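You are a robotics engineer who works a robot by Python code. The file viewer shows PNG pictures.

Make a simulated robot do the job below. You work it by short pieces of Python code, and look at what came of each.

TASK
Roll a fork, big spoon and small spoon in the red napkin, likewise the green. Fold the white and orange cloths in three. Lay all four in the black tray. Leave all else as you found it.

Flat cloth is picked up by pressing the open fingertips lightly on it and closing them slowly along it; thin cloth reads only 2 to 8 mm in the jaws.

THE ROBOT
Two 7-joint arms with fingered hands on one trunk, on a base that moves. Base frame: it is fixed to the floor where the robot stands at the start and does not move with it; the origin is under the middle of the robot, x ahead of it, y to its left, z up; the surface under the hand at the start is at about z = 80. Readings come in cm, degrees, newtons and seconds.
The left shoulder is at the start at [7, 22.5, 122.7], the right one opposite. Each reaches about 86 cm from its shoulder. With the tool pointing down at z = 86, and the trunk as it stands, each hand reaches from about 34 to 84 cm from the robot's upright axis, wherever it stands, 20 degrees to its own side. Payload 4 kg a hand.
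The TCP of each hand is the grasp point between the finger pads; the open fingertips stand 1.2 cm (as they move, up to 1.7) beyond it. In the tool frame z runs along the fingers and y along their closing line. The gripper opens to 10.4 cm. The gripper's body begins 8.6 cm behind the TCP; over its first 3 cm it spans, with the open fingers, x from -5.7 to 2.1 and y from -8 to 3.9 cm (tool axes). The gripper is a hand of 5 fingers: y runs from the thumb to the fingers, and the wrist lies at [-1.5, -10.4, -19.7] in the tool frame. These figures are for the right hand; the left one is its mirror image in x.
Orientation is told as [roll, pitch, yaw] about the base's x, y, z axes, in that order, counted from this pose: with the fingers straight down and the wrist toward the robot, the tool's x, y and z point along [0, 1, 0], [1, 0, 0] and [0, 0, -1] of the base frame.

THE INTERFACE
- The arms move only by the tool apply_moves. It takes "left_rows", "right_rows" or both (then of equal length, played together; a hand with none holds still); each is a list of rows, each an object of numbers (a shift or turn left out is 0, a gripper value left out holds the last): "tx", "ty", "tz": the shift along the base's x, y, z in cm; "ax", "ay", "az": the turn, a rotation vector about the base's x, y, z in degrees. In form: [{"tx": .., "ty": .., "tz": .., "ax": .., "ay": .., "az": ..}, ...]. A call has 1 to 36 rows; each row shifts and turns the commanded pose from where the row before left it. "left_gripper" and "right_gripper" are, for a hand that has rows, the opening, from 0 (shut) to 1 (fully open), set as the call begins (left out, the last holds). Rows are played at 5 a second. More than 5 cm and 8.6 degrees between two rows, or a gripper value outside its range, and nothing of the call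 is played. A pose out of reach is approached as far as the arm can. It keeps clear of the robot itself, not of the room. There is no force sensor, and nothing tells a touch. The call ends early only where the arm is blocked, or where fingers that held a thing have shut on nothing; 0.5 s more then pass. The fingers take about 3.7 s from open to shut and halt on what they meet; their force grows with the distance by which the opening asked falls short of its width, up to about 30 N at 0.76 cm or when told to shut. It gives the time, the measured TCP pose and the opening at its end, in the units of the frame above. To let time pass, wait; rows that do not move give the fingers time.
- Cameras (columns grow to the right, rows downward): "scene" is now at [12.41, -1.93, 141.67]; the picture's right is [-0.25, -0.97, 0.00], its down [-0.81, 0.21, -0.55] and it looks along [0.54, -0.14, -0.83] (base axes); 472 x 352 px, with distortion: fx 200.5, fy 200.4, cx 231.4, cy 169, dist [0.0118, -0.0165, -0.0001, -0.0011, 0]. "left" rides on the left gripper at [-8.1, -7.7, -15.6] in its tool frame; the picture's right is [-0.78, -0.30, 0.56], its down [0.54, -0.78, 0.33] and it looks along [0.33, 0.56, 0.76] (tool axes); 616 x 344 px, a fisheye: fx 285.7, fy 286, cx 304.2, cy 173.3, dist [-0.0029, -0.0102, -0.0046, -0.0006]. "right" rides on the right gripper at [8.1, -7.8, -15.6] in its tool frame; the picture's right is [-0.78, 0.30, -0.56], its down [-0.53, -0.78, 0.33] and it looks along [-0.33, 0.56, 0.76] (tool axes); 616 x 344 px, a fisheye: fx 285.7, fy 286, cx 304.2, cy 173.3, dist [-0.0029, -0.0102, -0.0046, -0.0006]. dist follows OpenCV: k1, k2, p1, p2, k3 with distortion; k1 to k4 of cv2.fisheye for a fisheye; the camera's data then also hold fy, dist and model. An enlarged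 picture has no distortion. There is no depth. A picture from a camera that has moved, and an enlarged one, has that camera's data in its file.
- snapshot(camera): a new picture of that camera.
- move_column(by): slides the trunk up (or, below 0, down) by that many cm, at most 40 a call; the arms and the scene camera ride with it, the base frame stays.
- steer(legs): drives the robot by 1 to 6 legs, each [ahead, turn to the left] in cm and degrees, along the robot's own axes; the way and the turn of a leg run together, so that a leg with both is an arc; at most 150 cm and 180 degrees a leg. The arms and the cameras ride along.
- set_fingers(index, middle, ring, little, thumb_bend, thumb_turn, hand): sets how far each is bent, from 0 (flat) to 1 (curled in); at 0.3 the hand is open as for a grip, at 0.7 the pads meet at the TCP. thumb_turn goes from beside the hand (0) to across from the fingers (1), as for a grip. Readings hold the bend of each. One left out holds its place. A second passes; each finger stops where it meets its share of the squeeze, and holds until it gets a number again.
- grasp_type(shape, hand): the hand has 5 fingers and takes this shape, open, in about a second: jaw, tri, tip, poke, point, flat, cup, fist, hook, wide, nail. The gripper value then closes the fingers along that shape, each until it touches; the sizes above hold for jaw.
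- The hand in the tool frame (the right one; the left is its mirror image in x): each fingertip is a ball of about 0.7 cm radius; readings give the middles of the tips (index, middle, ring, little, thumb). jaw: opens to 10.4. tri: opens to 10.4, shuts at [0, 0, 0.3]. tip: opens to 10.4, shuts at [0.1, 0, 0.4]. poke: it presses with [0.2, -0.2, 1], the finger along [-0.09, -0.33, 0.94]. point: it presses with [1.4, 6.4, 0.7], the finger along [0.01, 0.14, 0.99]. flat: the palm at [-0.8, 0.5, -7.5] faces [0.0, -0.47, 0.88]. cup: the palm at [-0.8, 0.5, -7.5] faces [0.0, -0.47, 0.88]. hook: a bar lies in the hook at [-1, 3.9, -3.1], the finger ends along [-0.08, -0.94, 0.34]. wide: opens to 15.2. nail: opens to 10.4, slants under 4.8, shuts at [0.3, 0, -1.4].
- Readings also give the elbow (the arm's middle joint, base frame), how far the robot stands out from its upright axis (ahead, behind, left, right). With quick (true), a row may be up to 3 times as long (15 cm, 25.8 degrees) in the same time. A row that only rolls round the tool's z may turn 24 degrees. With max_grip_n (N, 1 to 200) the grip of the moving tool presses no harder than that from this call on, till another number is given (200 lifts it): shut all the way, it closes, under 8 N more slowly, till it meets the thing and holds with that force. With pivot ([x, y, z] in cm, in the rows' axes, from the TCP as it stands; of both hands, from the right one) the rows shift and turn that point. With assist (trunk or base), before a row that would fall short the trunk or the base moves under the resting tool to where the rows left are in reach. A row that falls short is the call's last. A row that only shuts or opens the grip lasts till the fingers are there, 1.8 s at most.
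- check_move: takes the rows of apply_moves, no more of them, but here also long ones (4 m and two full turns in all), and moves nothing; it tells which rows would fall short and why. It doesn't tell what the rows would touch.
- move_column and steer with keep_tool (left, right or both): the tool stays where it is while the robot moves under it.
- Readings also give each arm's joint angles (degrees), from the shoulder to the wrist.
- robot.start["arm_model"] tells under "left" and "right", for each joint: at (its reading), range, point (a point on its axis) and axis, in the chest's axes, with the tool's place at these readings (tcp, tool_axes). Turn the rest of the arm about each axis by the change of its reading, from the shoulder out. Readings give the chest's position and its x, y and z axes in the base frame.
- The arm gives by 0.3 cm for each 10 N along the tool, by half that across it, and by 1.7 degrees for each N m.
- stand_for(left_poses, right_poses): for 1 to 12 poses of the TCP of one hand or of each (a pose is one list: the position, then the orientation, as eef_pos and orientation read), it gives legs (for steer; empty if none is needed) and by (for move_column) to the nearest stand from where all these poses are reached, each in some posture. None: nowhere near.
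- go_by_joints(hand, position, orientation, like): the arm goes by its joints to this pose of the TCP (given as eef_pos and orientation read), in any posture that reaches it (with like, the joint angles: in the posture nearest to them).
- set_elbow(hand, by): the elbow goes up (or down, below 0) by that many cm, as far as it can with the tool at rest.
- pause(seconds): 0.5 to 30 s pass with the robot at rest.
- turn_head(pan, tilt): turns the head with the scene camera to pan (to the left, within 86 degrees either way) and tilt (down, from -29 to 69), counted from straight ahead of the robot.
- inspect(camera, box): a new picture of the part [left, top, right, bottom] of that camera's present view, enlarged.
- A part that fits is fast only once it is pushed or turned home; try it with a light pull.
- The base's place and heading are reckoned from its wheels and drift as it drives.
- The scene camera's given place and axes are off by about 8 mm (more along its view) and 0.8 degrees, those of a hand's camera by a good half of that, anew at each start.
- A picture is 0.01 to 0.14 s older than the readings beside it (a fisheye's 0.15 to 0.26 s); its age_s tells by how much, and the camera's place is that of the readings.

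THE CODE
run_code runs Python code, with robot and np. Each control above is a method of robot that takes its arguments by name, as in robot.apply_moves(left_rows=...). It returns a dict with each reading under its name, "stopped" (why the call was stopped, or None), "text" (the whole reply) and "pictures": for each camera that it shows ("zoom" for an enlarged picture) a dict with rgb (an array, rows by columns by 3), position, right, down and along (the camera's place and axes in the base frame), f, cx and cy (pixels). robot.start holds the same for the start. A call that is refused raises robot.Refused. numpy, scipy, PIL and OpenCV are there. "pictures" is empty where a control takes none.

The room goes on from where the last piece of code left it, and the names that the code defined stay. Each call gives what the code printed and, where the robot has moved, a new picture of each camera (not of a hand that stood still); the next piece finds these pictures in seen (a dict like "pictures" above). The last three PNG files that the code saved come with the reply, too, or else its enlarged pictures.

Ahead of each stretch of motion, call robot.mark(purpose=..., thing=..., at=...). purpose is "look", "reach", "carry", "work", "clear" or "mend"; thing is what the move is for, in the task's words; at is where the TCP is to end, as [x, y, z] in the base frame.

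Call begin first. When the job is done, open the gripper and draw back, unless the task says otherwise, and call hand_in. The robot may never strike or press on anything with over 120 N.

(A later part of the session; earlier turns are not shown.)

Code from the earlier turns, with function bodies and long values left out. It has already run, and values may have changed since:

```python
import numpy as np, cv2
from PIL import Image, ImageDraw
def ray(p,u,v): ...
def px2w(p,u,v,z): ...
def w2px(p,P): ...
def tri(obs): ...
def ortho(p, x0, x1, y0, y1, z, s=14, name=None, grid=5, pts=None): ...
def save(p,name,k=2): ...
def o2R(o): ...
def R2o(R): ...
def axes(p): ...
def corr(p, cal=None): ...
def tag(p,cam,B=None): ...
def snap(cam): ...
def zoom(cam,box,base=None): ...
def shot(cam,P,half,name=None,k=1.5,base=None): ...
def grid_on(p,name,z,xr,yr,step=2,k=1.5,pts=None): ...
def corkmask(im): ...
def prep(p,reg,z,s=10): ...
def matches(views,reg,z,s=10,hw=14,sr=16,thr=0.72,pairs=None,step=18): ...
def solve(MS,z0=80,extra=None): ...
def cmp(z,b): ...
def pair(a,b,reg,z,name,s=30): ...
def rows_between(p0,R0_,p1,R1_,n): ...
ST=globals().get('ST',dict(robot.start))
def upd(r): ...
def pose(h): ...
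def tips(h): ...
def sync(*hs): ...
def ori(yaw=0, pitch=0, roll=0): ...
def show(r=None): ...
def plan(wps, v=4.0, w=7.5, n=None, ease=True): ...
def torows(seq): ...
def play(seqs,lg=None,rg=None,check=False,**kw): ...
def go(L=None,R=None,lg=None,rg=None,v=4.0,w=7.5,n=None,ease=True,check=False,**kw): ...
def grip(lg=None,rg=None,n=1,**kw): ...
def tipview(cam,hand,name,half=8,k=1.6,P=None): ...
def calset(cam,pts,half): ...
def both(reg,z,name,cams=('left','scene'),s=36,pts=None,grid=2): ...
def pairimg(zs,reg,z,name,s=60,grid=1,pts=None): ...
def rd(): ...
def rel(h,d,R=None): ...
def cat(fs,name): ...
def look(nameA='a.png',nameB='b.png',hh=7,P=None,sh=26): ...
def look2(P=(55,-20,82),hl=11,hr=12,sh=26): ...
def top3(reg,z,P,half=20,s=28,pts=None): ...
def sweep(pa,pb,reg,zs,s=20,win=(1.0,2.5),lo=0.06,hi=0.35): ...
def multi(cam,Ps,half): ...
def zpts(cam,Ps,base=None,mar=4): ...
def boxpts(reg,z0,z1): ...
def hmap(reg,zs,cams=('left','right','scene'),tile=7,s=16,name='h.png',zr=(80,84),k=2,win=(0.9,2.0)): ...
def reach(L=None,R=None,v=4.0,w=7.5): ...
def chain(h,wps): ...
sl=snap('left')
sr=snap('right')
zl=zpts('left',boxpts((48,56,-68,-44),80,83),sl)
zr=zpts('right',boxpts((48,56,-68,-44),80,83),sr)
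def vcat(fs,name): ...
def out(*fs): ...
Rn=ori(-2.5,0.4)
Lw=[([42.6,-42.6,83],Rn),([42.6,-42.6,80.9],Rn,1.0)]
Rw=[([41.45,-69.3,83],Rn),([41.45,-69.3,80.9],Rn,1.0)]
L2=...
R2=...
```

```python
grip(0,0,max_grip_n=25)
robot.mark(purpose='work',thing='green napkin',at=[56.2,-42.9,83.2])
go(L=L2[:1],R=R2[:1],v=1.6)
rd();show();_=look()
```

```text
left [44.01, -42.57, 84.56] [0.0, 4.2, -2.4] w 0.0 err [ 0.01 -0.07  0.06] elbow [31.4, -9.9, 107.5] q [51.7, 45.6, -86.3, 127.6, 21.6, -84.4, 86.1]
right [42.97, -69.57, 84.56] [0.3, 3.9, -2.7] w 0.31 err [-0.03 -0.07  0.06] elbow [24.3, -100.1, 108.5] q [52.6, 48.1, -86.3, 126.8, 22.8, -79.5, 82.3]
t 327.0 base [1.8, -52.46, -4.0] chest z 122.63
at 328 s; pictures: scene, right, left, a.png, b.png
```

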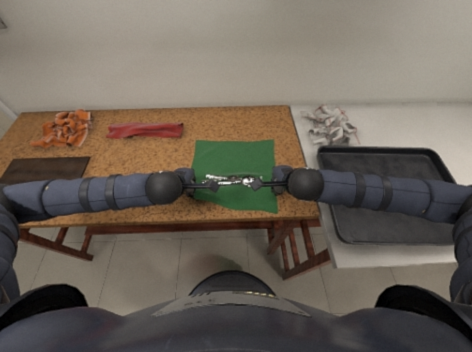

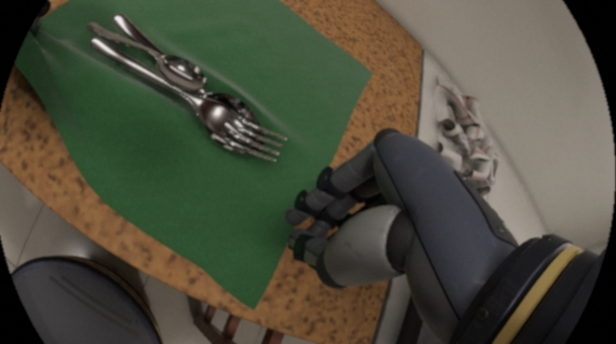

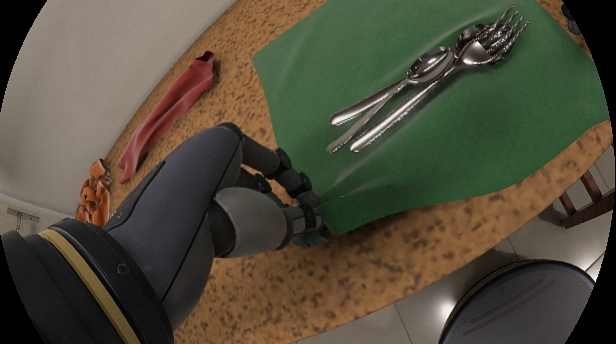

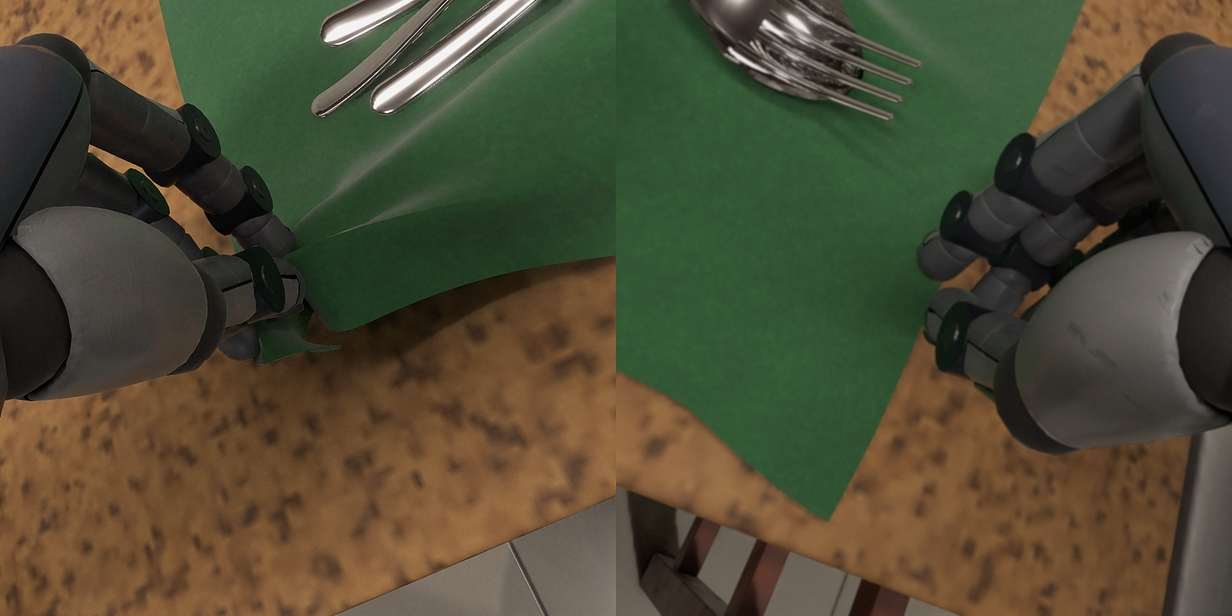

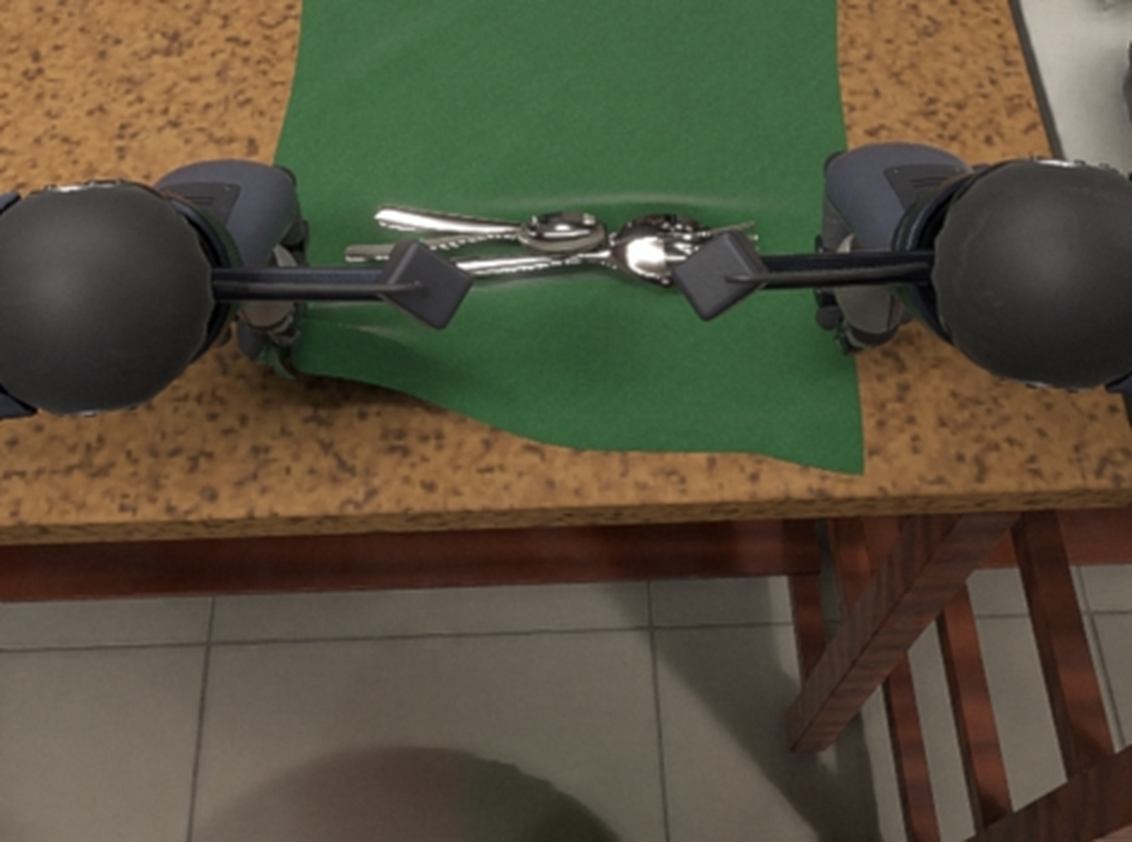

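```python
sr=snap('right');zr=zpts('right',boxpts((34,48,-74,-60),80,81),sr)
ortho(zr,33,47,-75,-59,80.3,s=40,name='a.png',grid=1)
zg=shot('scene',[52,-56,80],24);ortho(zg,32,74,-78,-36,80.5,s=20,name='b.png',grid=2)
print(ST['left_fingertips'],ST['right_fingertips'])
```

```text
[[-0.62, 1.71, 0.38], [1.18, -0.34, 0.31], [2.82, 0.09, 0.0], [4.18, 0.35, -1.27], [-0.27, 0.47, 0.2]] [[0.73, 1.22, 0.38], [-1.07, -0.27, 0.06], [-2.69, 0.32, -0.01], [-4.27, 0.57, -1.17], [0.23, 0.2, -0.22]]
at 328 s; pictures: a.png, b.png
```

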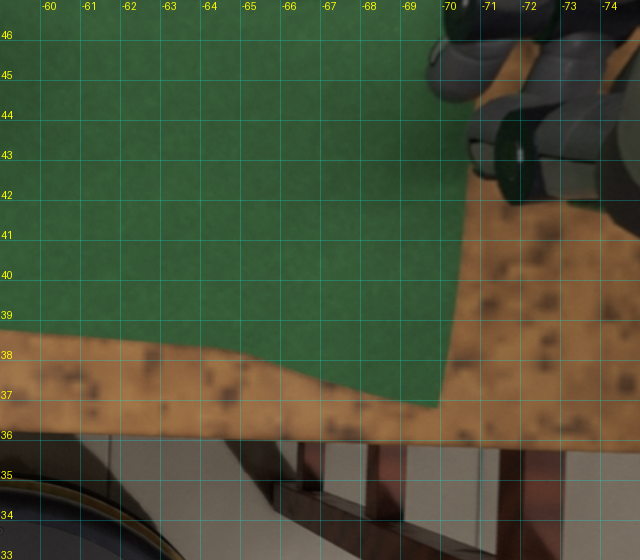

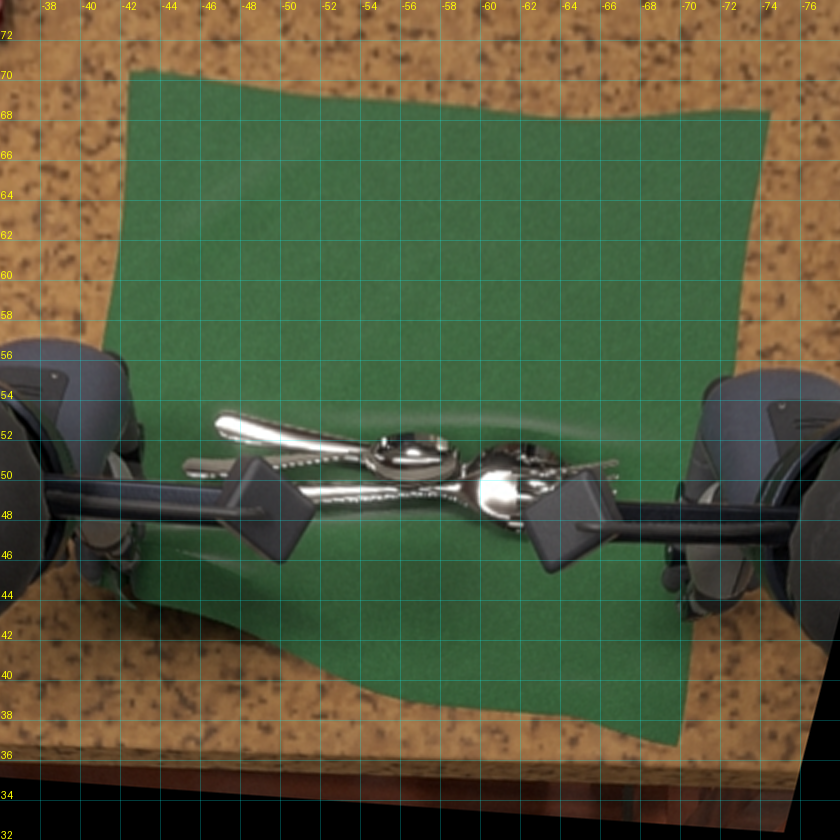

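```python
Rq=ori(-4,-0.6)
W=[([40.6,-67.7,83],Rq),([40.4,-67.6,80.8],Rq,1.0)]
if reach(R=W,v=1.2):
    robot.mark(purpose='mend',thing='green napkin',at=[40.4,-67.6,80.8])
    go(R=W,rg=0.33,v=1.0)
    print(ST['right_eef_pos'],ST['right_orientation'],tips('right').round(2))
    grip(rg=0,max_grip_n=20)
    print(ST['right_fingertips'])
    rd();_=look()
```

```text
7 rows ok
[40.35, -67.51, 81.25] [0.0, -0.3, -3.8] [[ 42.79 -67.1   80.85]
 [ 42.65 -68.79  80.82]
 [ 42.66 -70.39  81.23]
 [ 42.65 -71.98  82.46]
 [ 37.8  -67.55  80.93]]
[[0.63, 0.36, 0.18], [-1.05, 0.01, 0.33], [-2.77, -0.09, 0.02], [-4.22, 0.21, -1.2], [-0.01, -0.85, 0.14]]
at 332 s; pictures: scene, right, a.png, b.png
```

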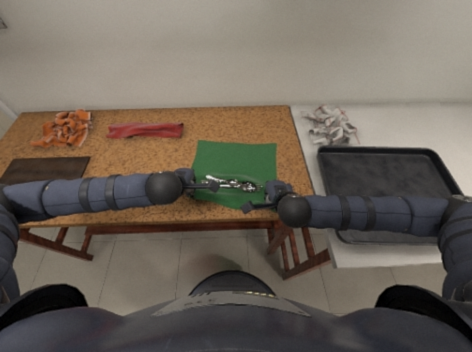

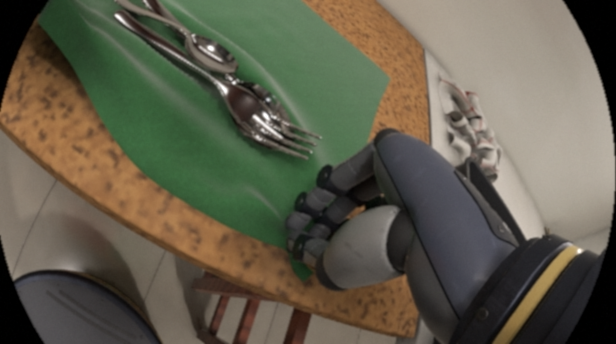

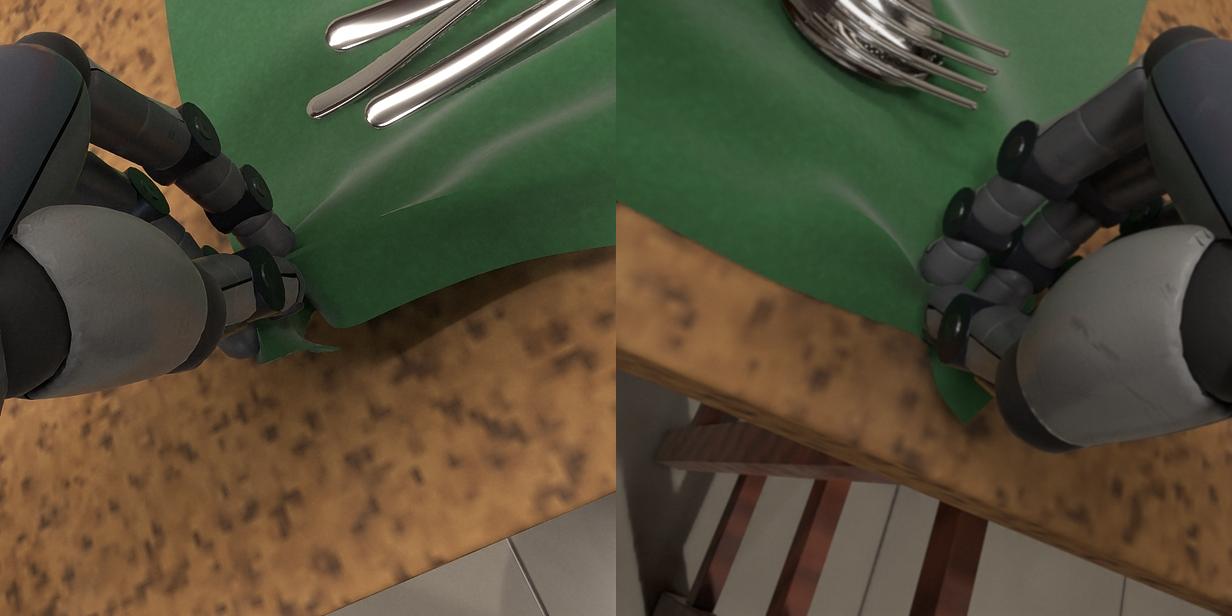

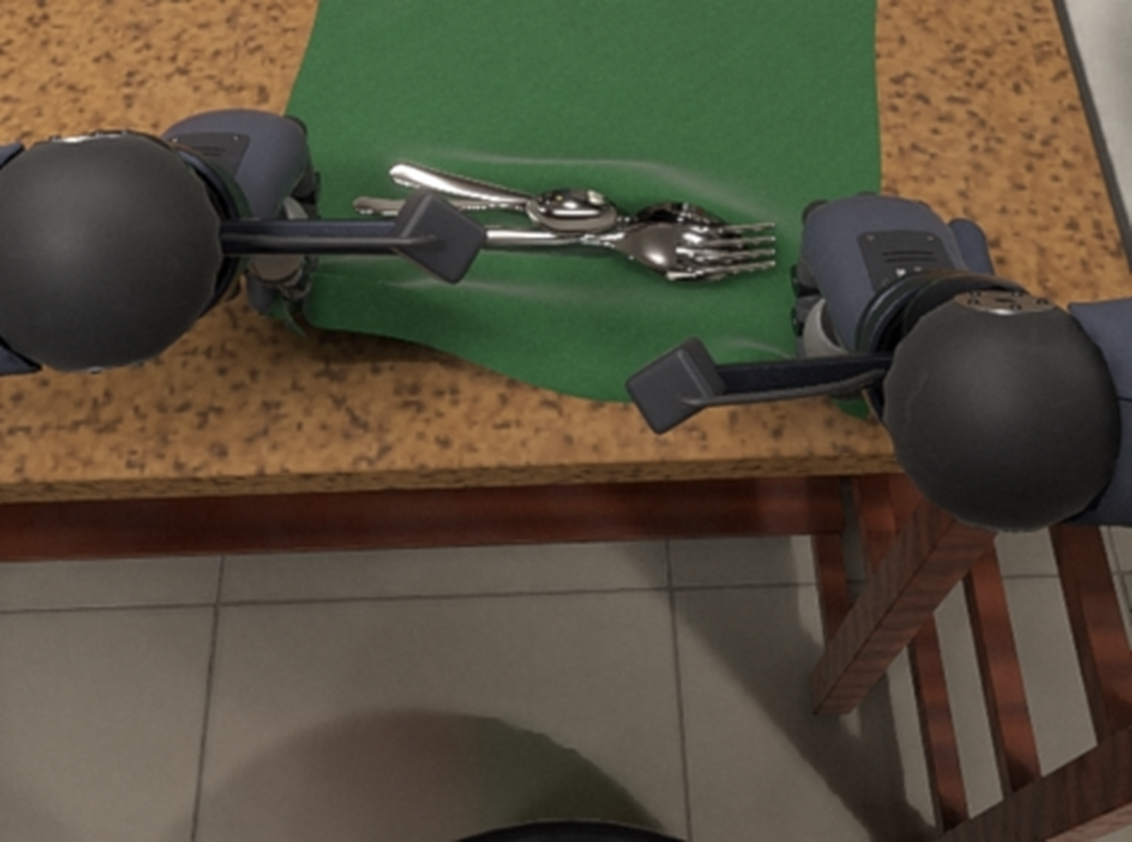

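```python
robot.mark(purpose='work',thing='green napkin',at=[41.3,-68.7,84.5])
go(R=[([41.3,-68.7,84.5],ori(-6,4))],v=1.5)
rd();show()
zl=zpts('left',boxpts((42,56,-68,-44),80,83));zr=zpts('right',boxpts((42,56,-68,-44),80,83))
ortho(zl,38,57,-70,-40,81.3,s=26,name='l.png',grid=1);ortho(zr,38,57,-72,-42,81.3,s=26,name='r.png',grid=1)
vcat(['l.png','r.png'],'c.png')
zg=shot('scene',[52,-56,80],24);ortho(zg,32,74,-78,-36,80.5,s=20,name='d.png',grid=2)
_=look();out('a.png','c.png','d.png')
```

```text
left [43.99, -42.57, 84.52] [0.0, 4.2, -2.4] w 0.0 err [-0.01 -0.07  0.02] elbow [31.4, -9.9, 107.5] q [51.7, 45.6, -86.3, 127.8, 21.6, -84.5, 86.1]
right [41.23, -68.72, 84.47] [0.1, 4.1, -5.9] w 0.0 err [-0.07 -0.02 -0.03] elbow [24.7, -99.4, 107.6] q [51.7, 46.3, -87.5, 129.2, 20.7, -84.8, 87.4]
t 333.4 base [1.8, -52.46, -4.0] chest z 122.58
at 334 s; pictures: scene, right, o0.png, o1.png, o2.png
```

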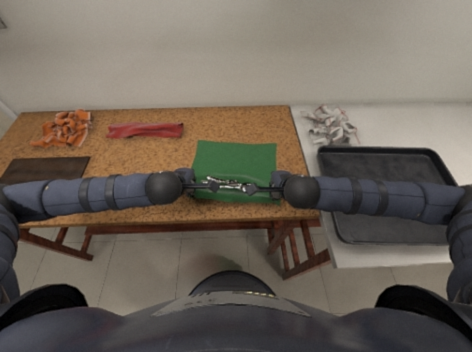

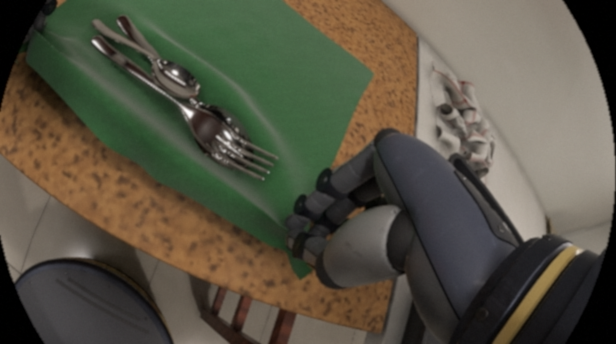

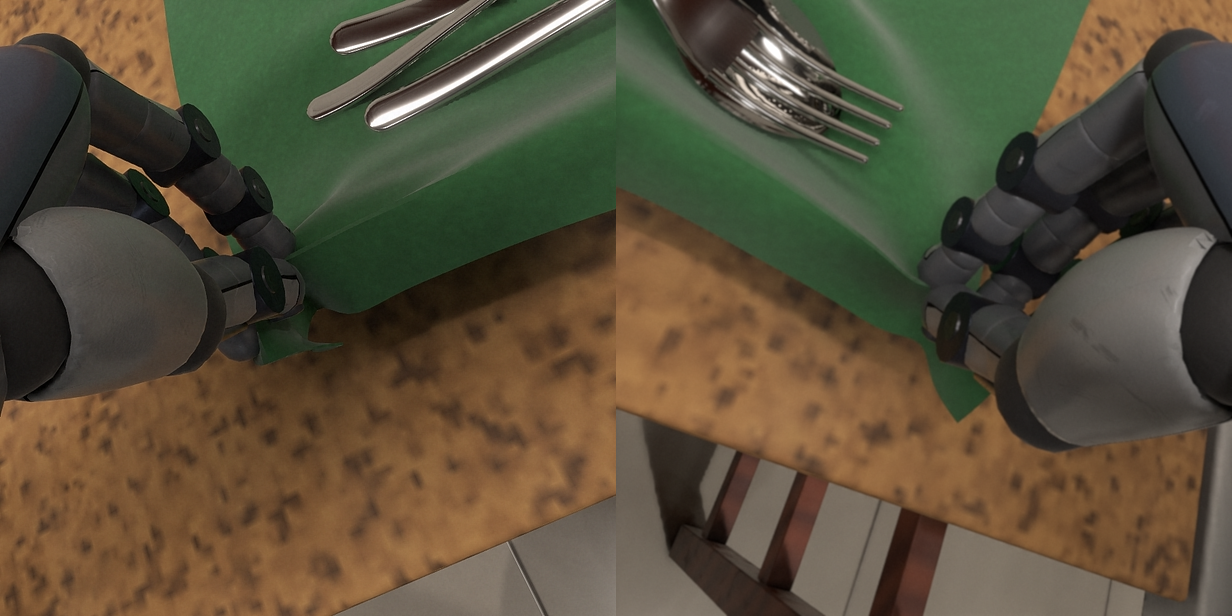

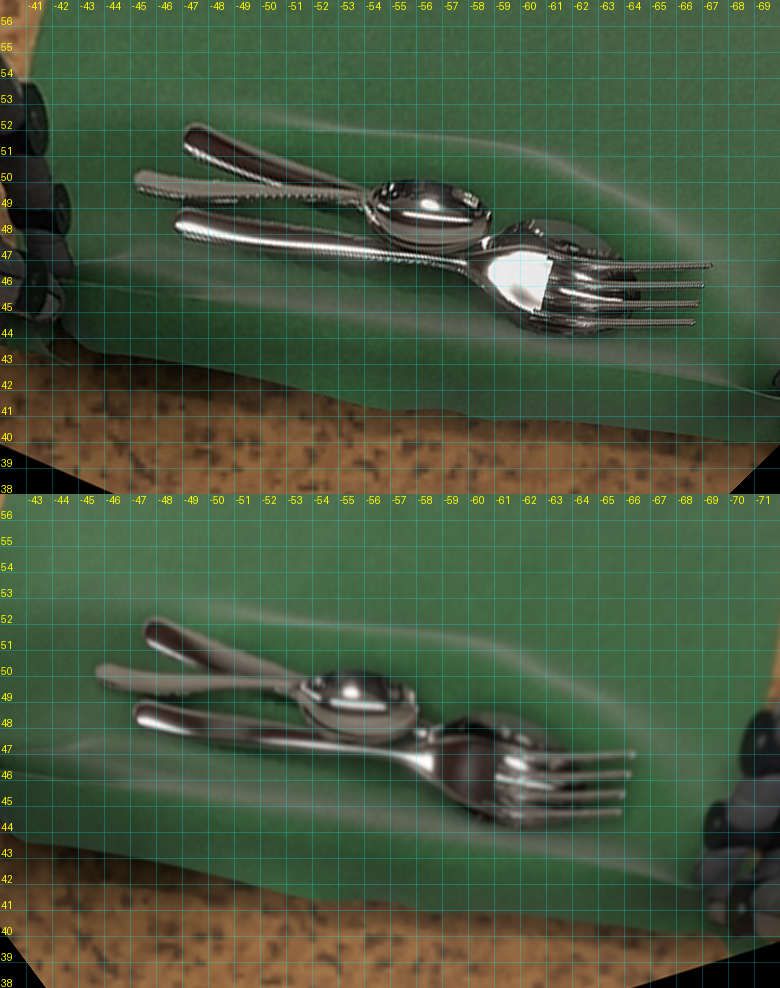

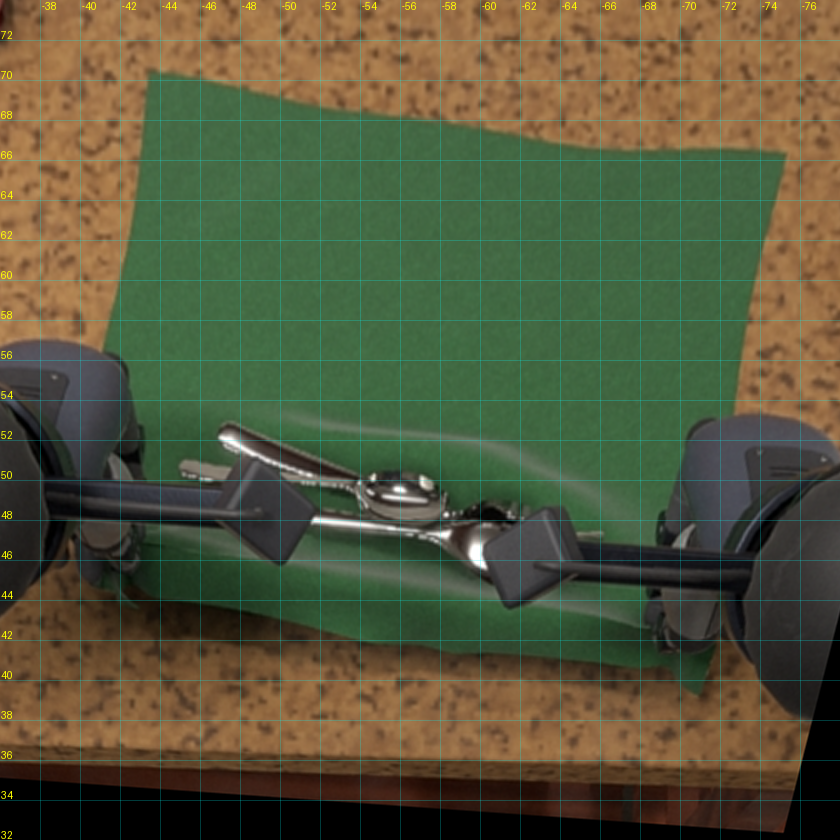

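```python
L2=[([47.5,-43,86.6],ori(-5,11)),([51.5,-43.5,86.6],ori(-7,18))]
R2=[([44.3,-69.6,86.6],ori(-7,11)),([48.2,-70.1,86.6],ori(-7,18))]
if reach(L2,R2,1.5):
    robot.mark(purpose='work',thing='green napkin',at=[51.5,-43.5,86.6])
    go(L=L2,R=R2,v=1.4)
    rd();show();_=look()
    zg=shot('scene',[54,-57,80],22);ortho(zg,38,74,-78,-36,80.8,s=24,name='d.png',grid=2)
```

```text
7 rows ok
left [51.45, -43.67, 86.67] [-0.2, 18.1, -7.1] w 0.0 err [-0.05 -0.17  0.07] elbow [35.7, -13.1, 110.4] q [62.2, 39.3, -80.3, 107.0, 50.2, -79.8, 65.2]
right [48.24, -70.12, 86.67] [0.2, 18.2, -7.0] w 0.0 err [ 0.04 -0.02  0.07] elbow [28.4, -97.9, 110.4] q [61.0, 42.3, -79.9, 110.6, 49.0, -81.7, 71.3]
t 335.3 base [1.8, -52.46, -4.0] chest z 122.57
at 335 s; pictures: scene, right, left, a.png, b.png, d.png
```

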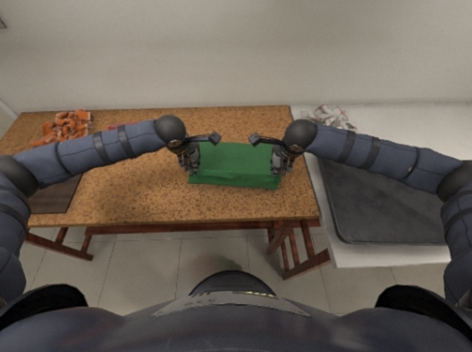

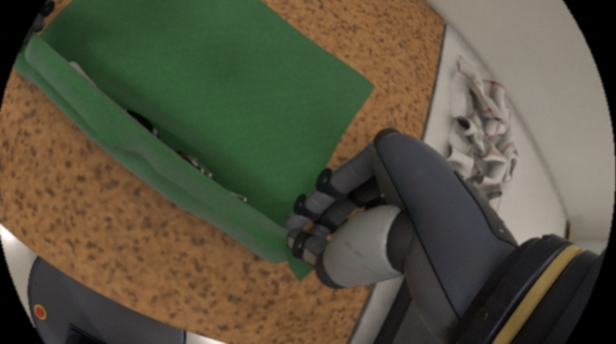

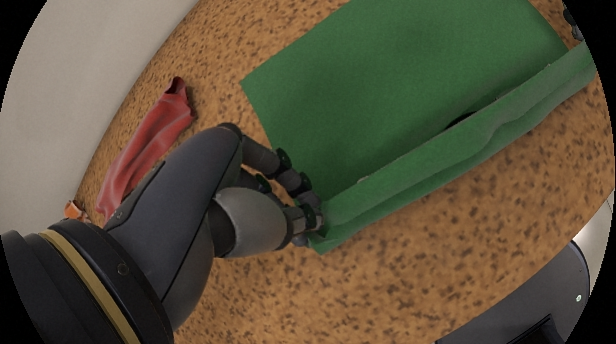

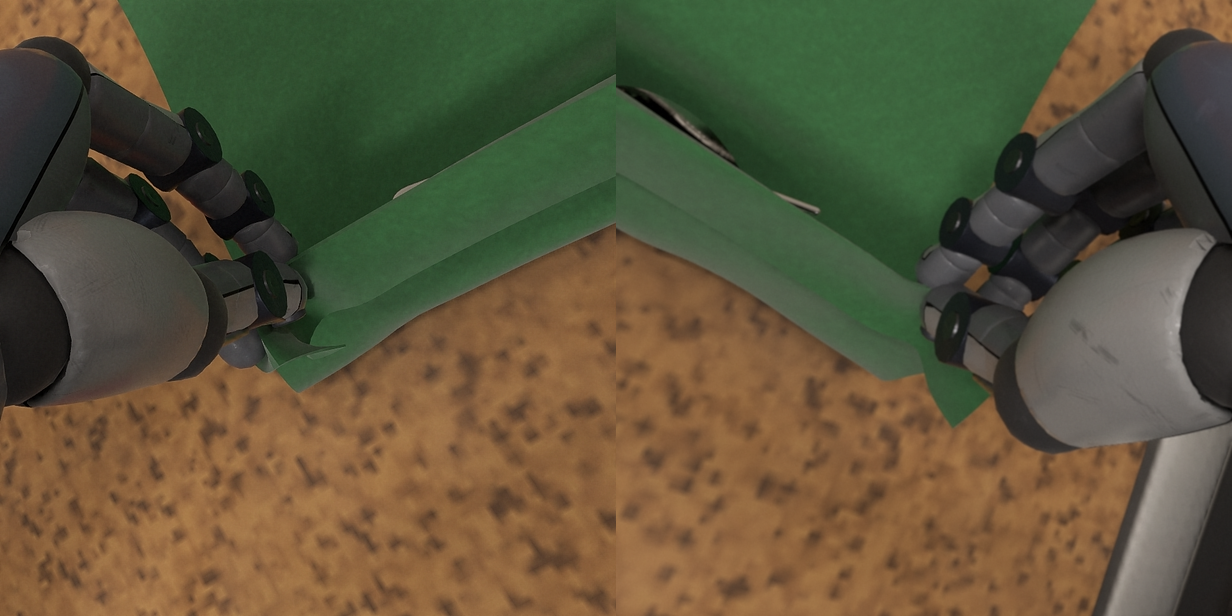

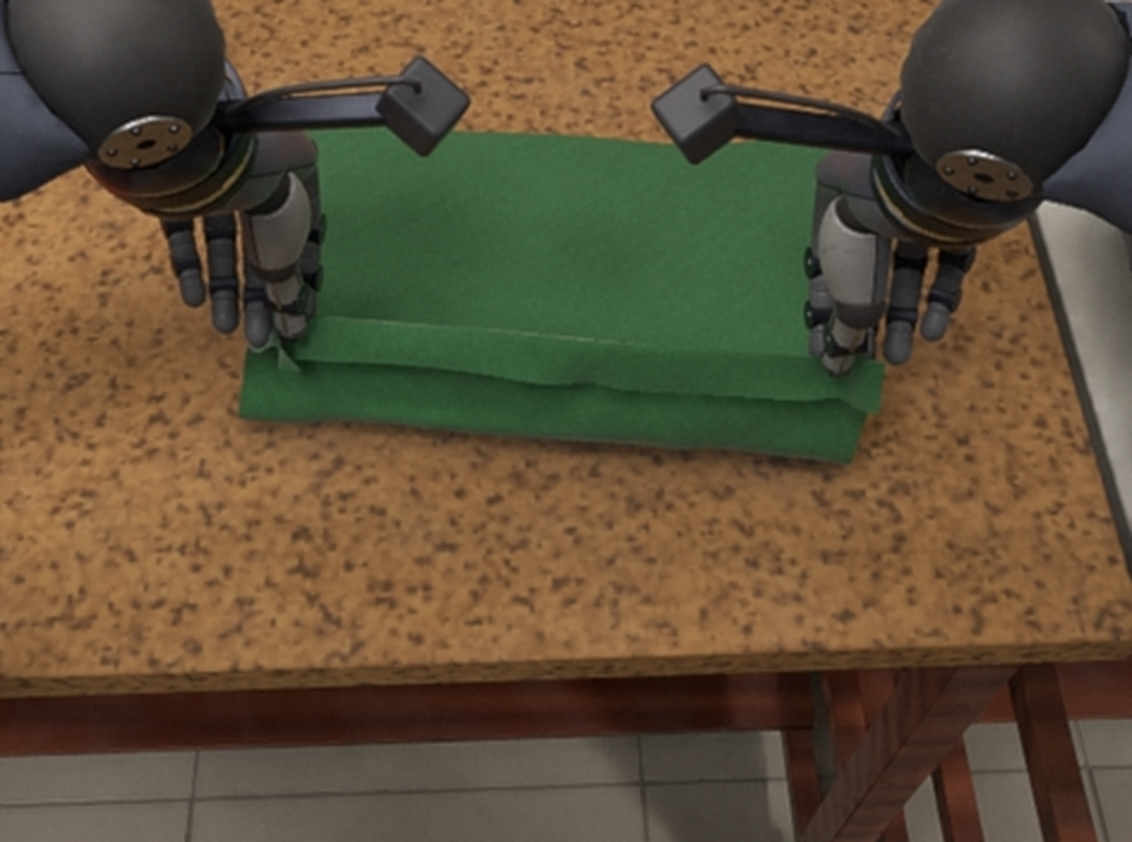

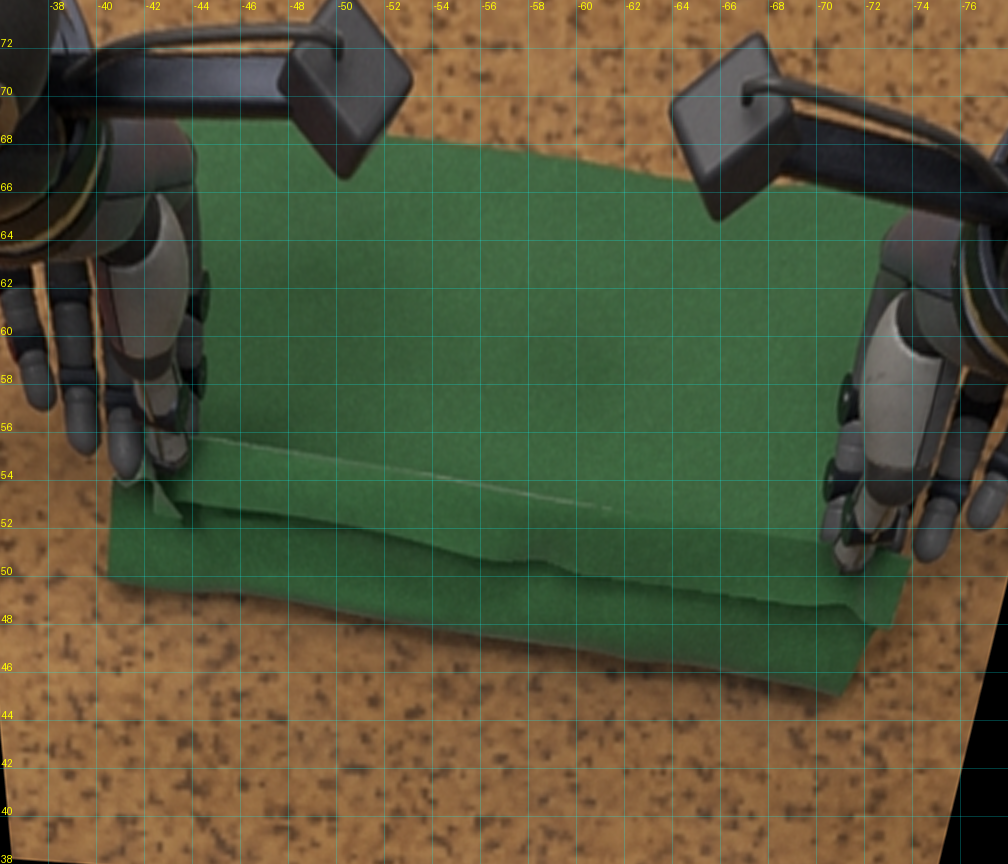

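```python
L3=[([54.5,-43.9,84.8],ori(-7.5,23)),([55.9,-44.1,82.3],ori(-7.5,25))]
R3=[([51.1,-70.5,84.8],ori(-7.5,23)),([52.5,-70.7,82.3],ori(-7.5,25))]
if reach(L3,R3,1.4):
    robot.mark(purpose='work',thing='green napkin',at=[55.9,-44.1,82.3])
    go(L=L3,R=R3,v=1.4)
    rd();show();_=look()
    H,Cq=hmap((43,60,-74,-40),np.arange(79.8,85,0.08),zr=(80,84.5),name='h.png')
    zg=shot('scene',[54,-57,80],22);ortho(zg,38,74,-78,-36,80.8,s=24,name='d.png',grid=2)
    out('a.png','h.png','d.png')
```

```text
6 rows ok
left [55.82, -44.23, 82.36] [-0.2, 25.2, -7.7] w 0.0 err [-0.08 -0.13  0.06] elbow [37.5, -17.2, 109.0] q [61.6, 31.1, -80.0, 86.5, 56.9, -76.1, 52.8]
right [52.55, -70.68, 82.4] [0.2, 24.7, -7.5] w 0.0 err [0.05 0.02 0.1 ] elbow [30.4, -94.9, 109.0] q [60.2, 35.5, -79.3, 91.7, 55.1, -77.2, 60.6]
t 337.0 base [1.8, -52.46, -4.0] chest z 122.57
at 337 s; pictures: scene, right, left, o0.png, o1.png, o2.png
```

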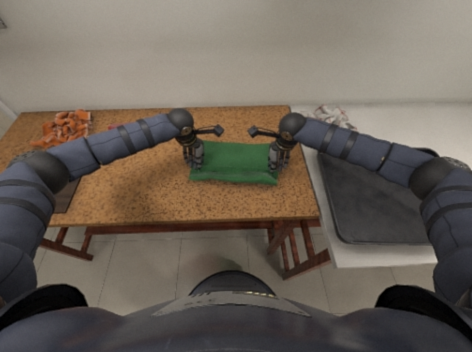

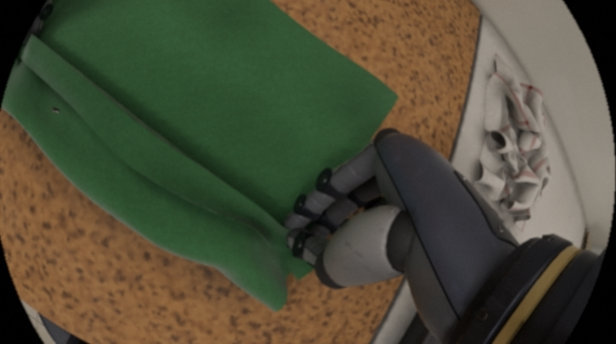

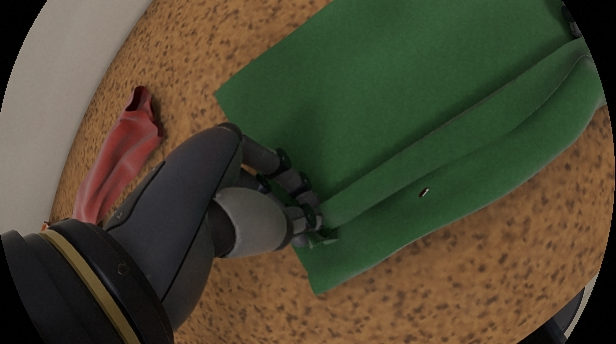

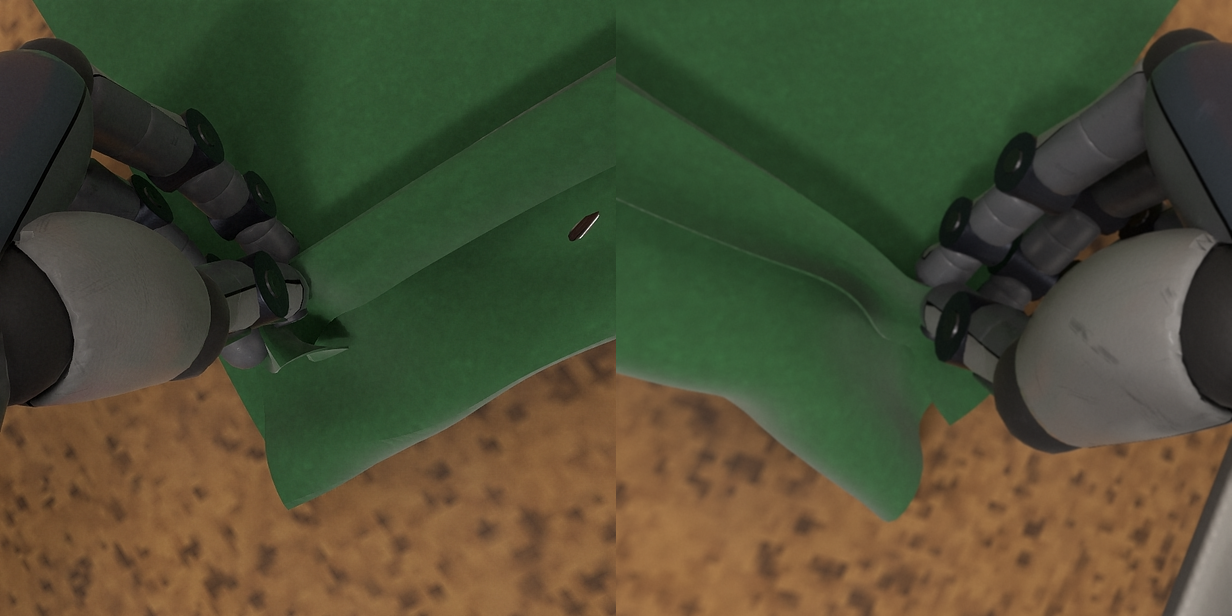

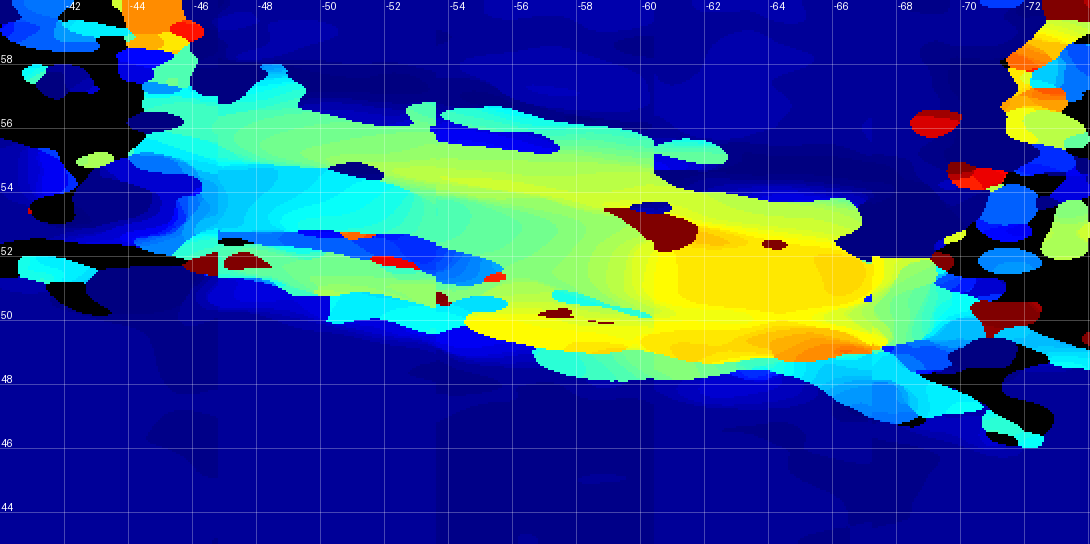

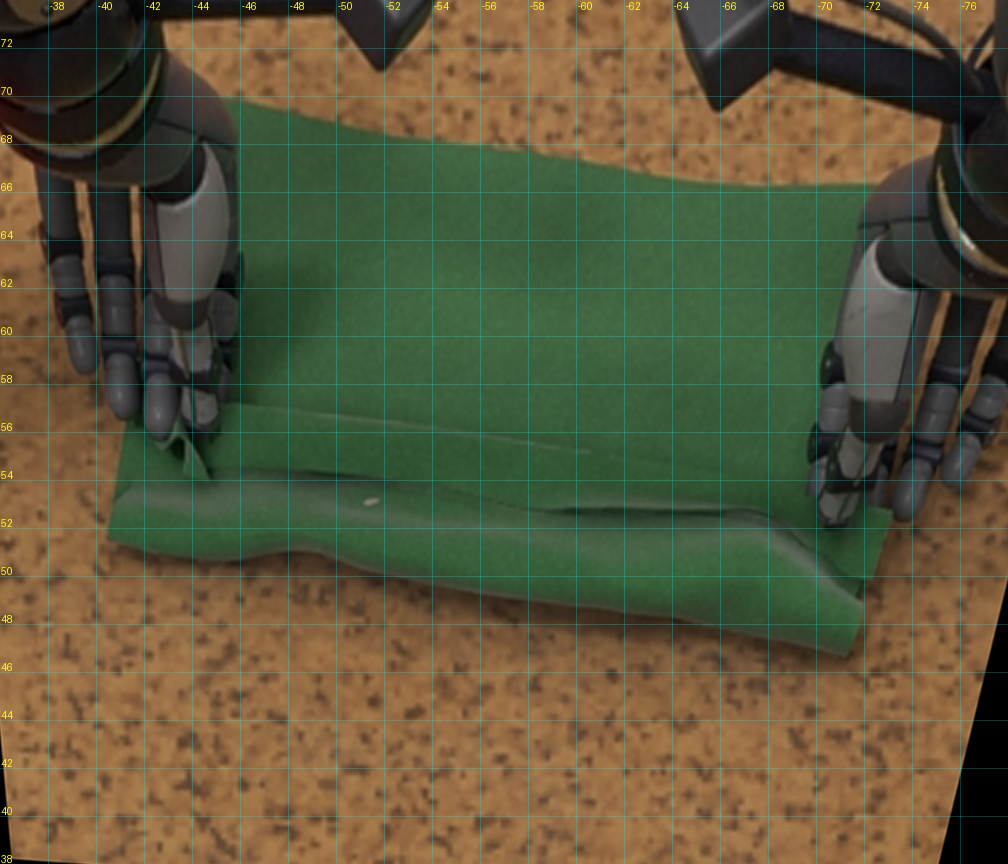

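```python
Ra=ori(-7.5,34)
La=[([56.6,-44.1,81.85],Ra)];Ra_=[([53.2,-70.9,81.85],Ra)]
Lb=[([58.6,-44.4,82.5],ori(-7.5,30))];Rb=[([55.2,-71.1,82.5],ori(-7.5,30))]
Rn=ori(-7,0.3)
Lc=[([62,-45,84.6],ori(-7.5,16)),([66.7,-45.7,83.3],Rn)];Rc=[([58.6,-71.5,84.6],ori(-7.5,16)),([63.5,-72.2,83.3],Rn)]
if reach(La+Lb+Lc,Ra_+Rb+Rc,2):
    robot.mark(purpose='work',thing='green napkin',at=[56.6,-44.1,81.85])
    go(L=La,R=Ra_,v=1,w=5)
    robot.mark(purpose='clear',thing='green napkin',at=[58.6,-44.4,82.5])
    go(L=Lb,R=Rb,lg=0.16,rg=0.16,n=5,ease=False)
    robot.mark(purpose='reach',thing='green napkin',at=[66.7,-45.7,83.3])
    go(L=Lc,R=Rc,lg=0.33,rg=0.33,v=2.5)
    rd();show()
    zg=shot('scene',[56,-57,80],22);ortho(zg,40,74,-78,-36,80.8,s=24,name='d.png',grid=2)
    zl=zpts('left',boxpts((62,73,-52,-41),80,81));zr=zpts('right',boxpts((59,70,-77,-66),80,81))
    ortho(zl,61,73,-52,-40,80.3,s=40,name='l.png',grid=1,pts=tips('left'));ortho(zr,58,70,-77,-65,80.3,s=40,name='r.png',grid=1,pts=tips('right'))
    cat(['l.png','r.png'],'a.png');save(zg,'b.png',1.8);out('a.png','b.png','d.png')
```

```text
8 rows ok
left [66.7, -45.83, 83.32] [-0.1, 0.6, -7.1] w 3.52 err [ 0.   -0.13  0.02] elbow [38.1, -18.8, 108.6] q [61.9, 28.2, -80.9, 80.2, 35.2, -59.5, 59.8]
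right [63.5, -72.23, 83.29] [-0.1, 0.3, -6.7] w 3.49 err [ 0.   -0.03 -0.01] elbow [31.2, -93.8, 108.7] q [60.6, 33.3, -80.5, 85.3, 32.8, -62.1, 65.3]
t 341.1 base [1.8, -52.46, -4.0] chest z 122.49
at 341 s; pictures: scene, right, left, o0.png, o1.png, o2.png
```

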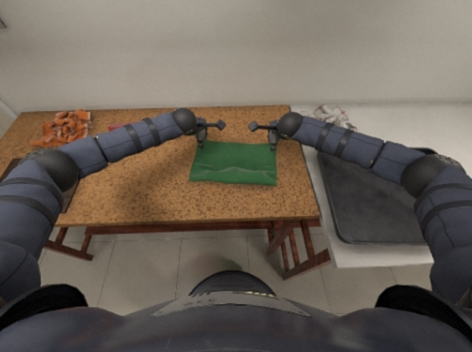

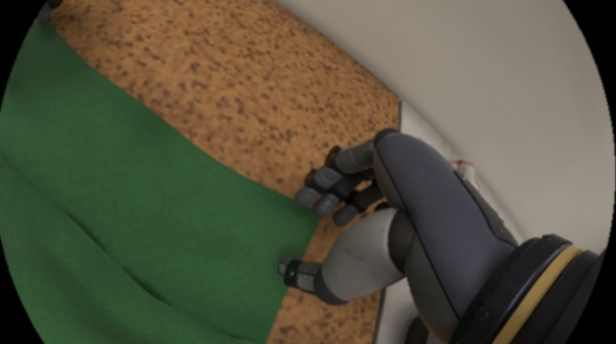

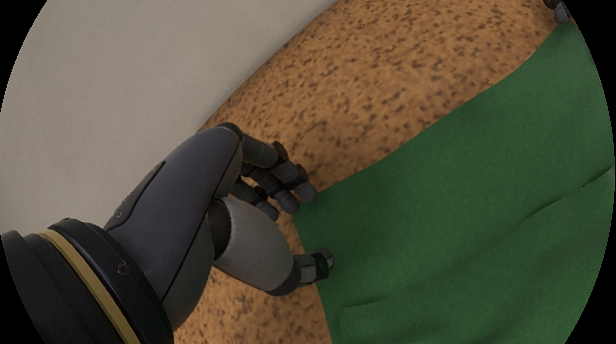

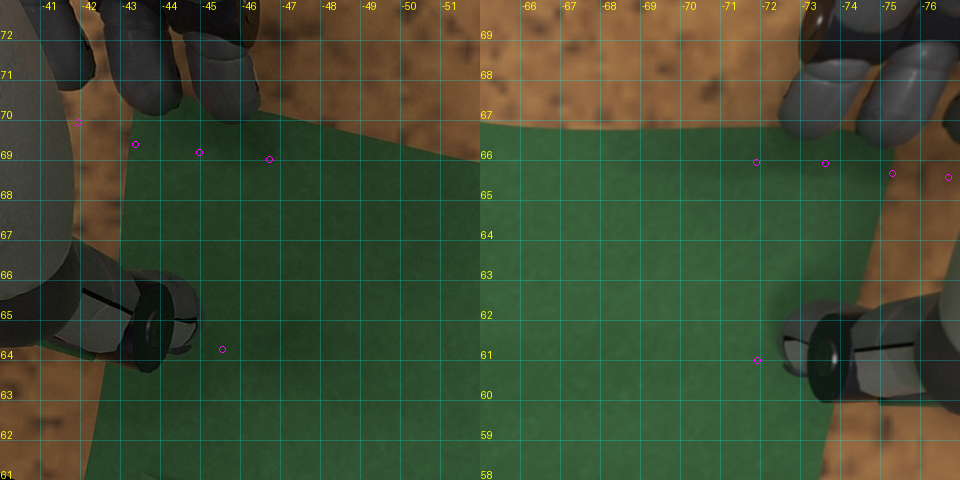

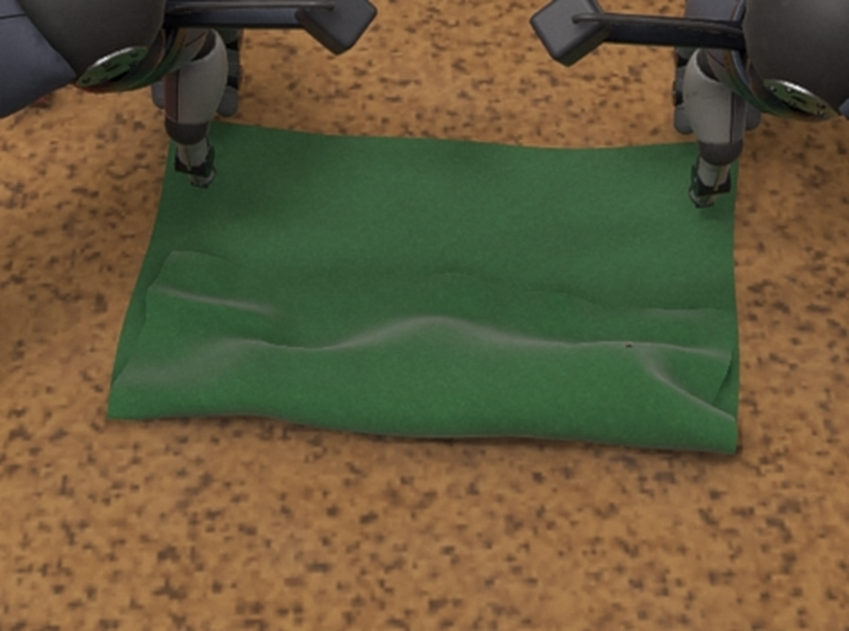

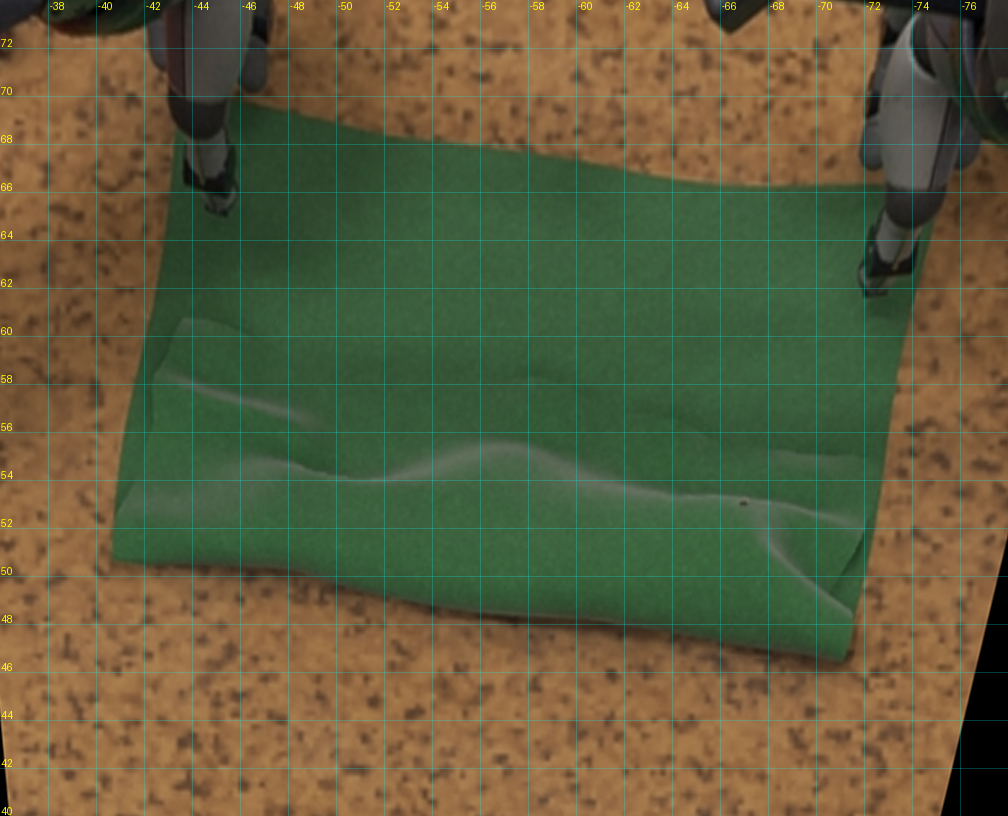

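```python
Rl=ori(-8,0.3);Rq=ori(-5,-0.3)
robot.mark(purpose='reach',thing='green napkin',at=[67.25,-45.8,80.85])
go(L=[([67.25,-45.75,80.85],Rl)],R=[([63.85,-72.4,80.85],Rq)],v=1.0)
print(tips('left')[[0,1,4]].round(2),tips('right')[[0,1,4]].round(2))
grip(0,0,max_grip_n=20)
print(ST['left_fingertips'],ST['right_fingertips'])
rd();_=look()
```

```text
[[ 69.4  -46.74  80.82]
 [ 69.63 -45.13  80.77]
 [ 64.79 -45.56  80.83]] [[ 66.25 -72.05  80.85]
 [ 66.27 -73.78  80.85]
 [ 61.21 -72.22  81.  ]]
[[-0.64, 0.14, 0.36], [1.04, -0.14, 0.35], [2.69, -0.01, -0.01], [4.32, 0.23, -1.22], [0.05, -0.22, 0.4]] [[0.66, 0.25, 0.3], [-1.19, -0.19, 0.27], [-2.83, 0.04, 0.06], [-4.23, 0.18, -1.28], [0.03, -1.11, 0.23]]
at 346 s; pictures: scene, right, left, a.png, b.png
```

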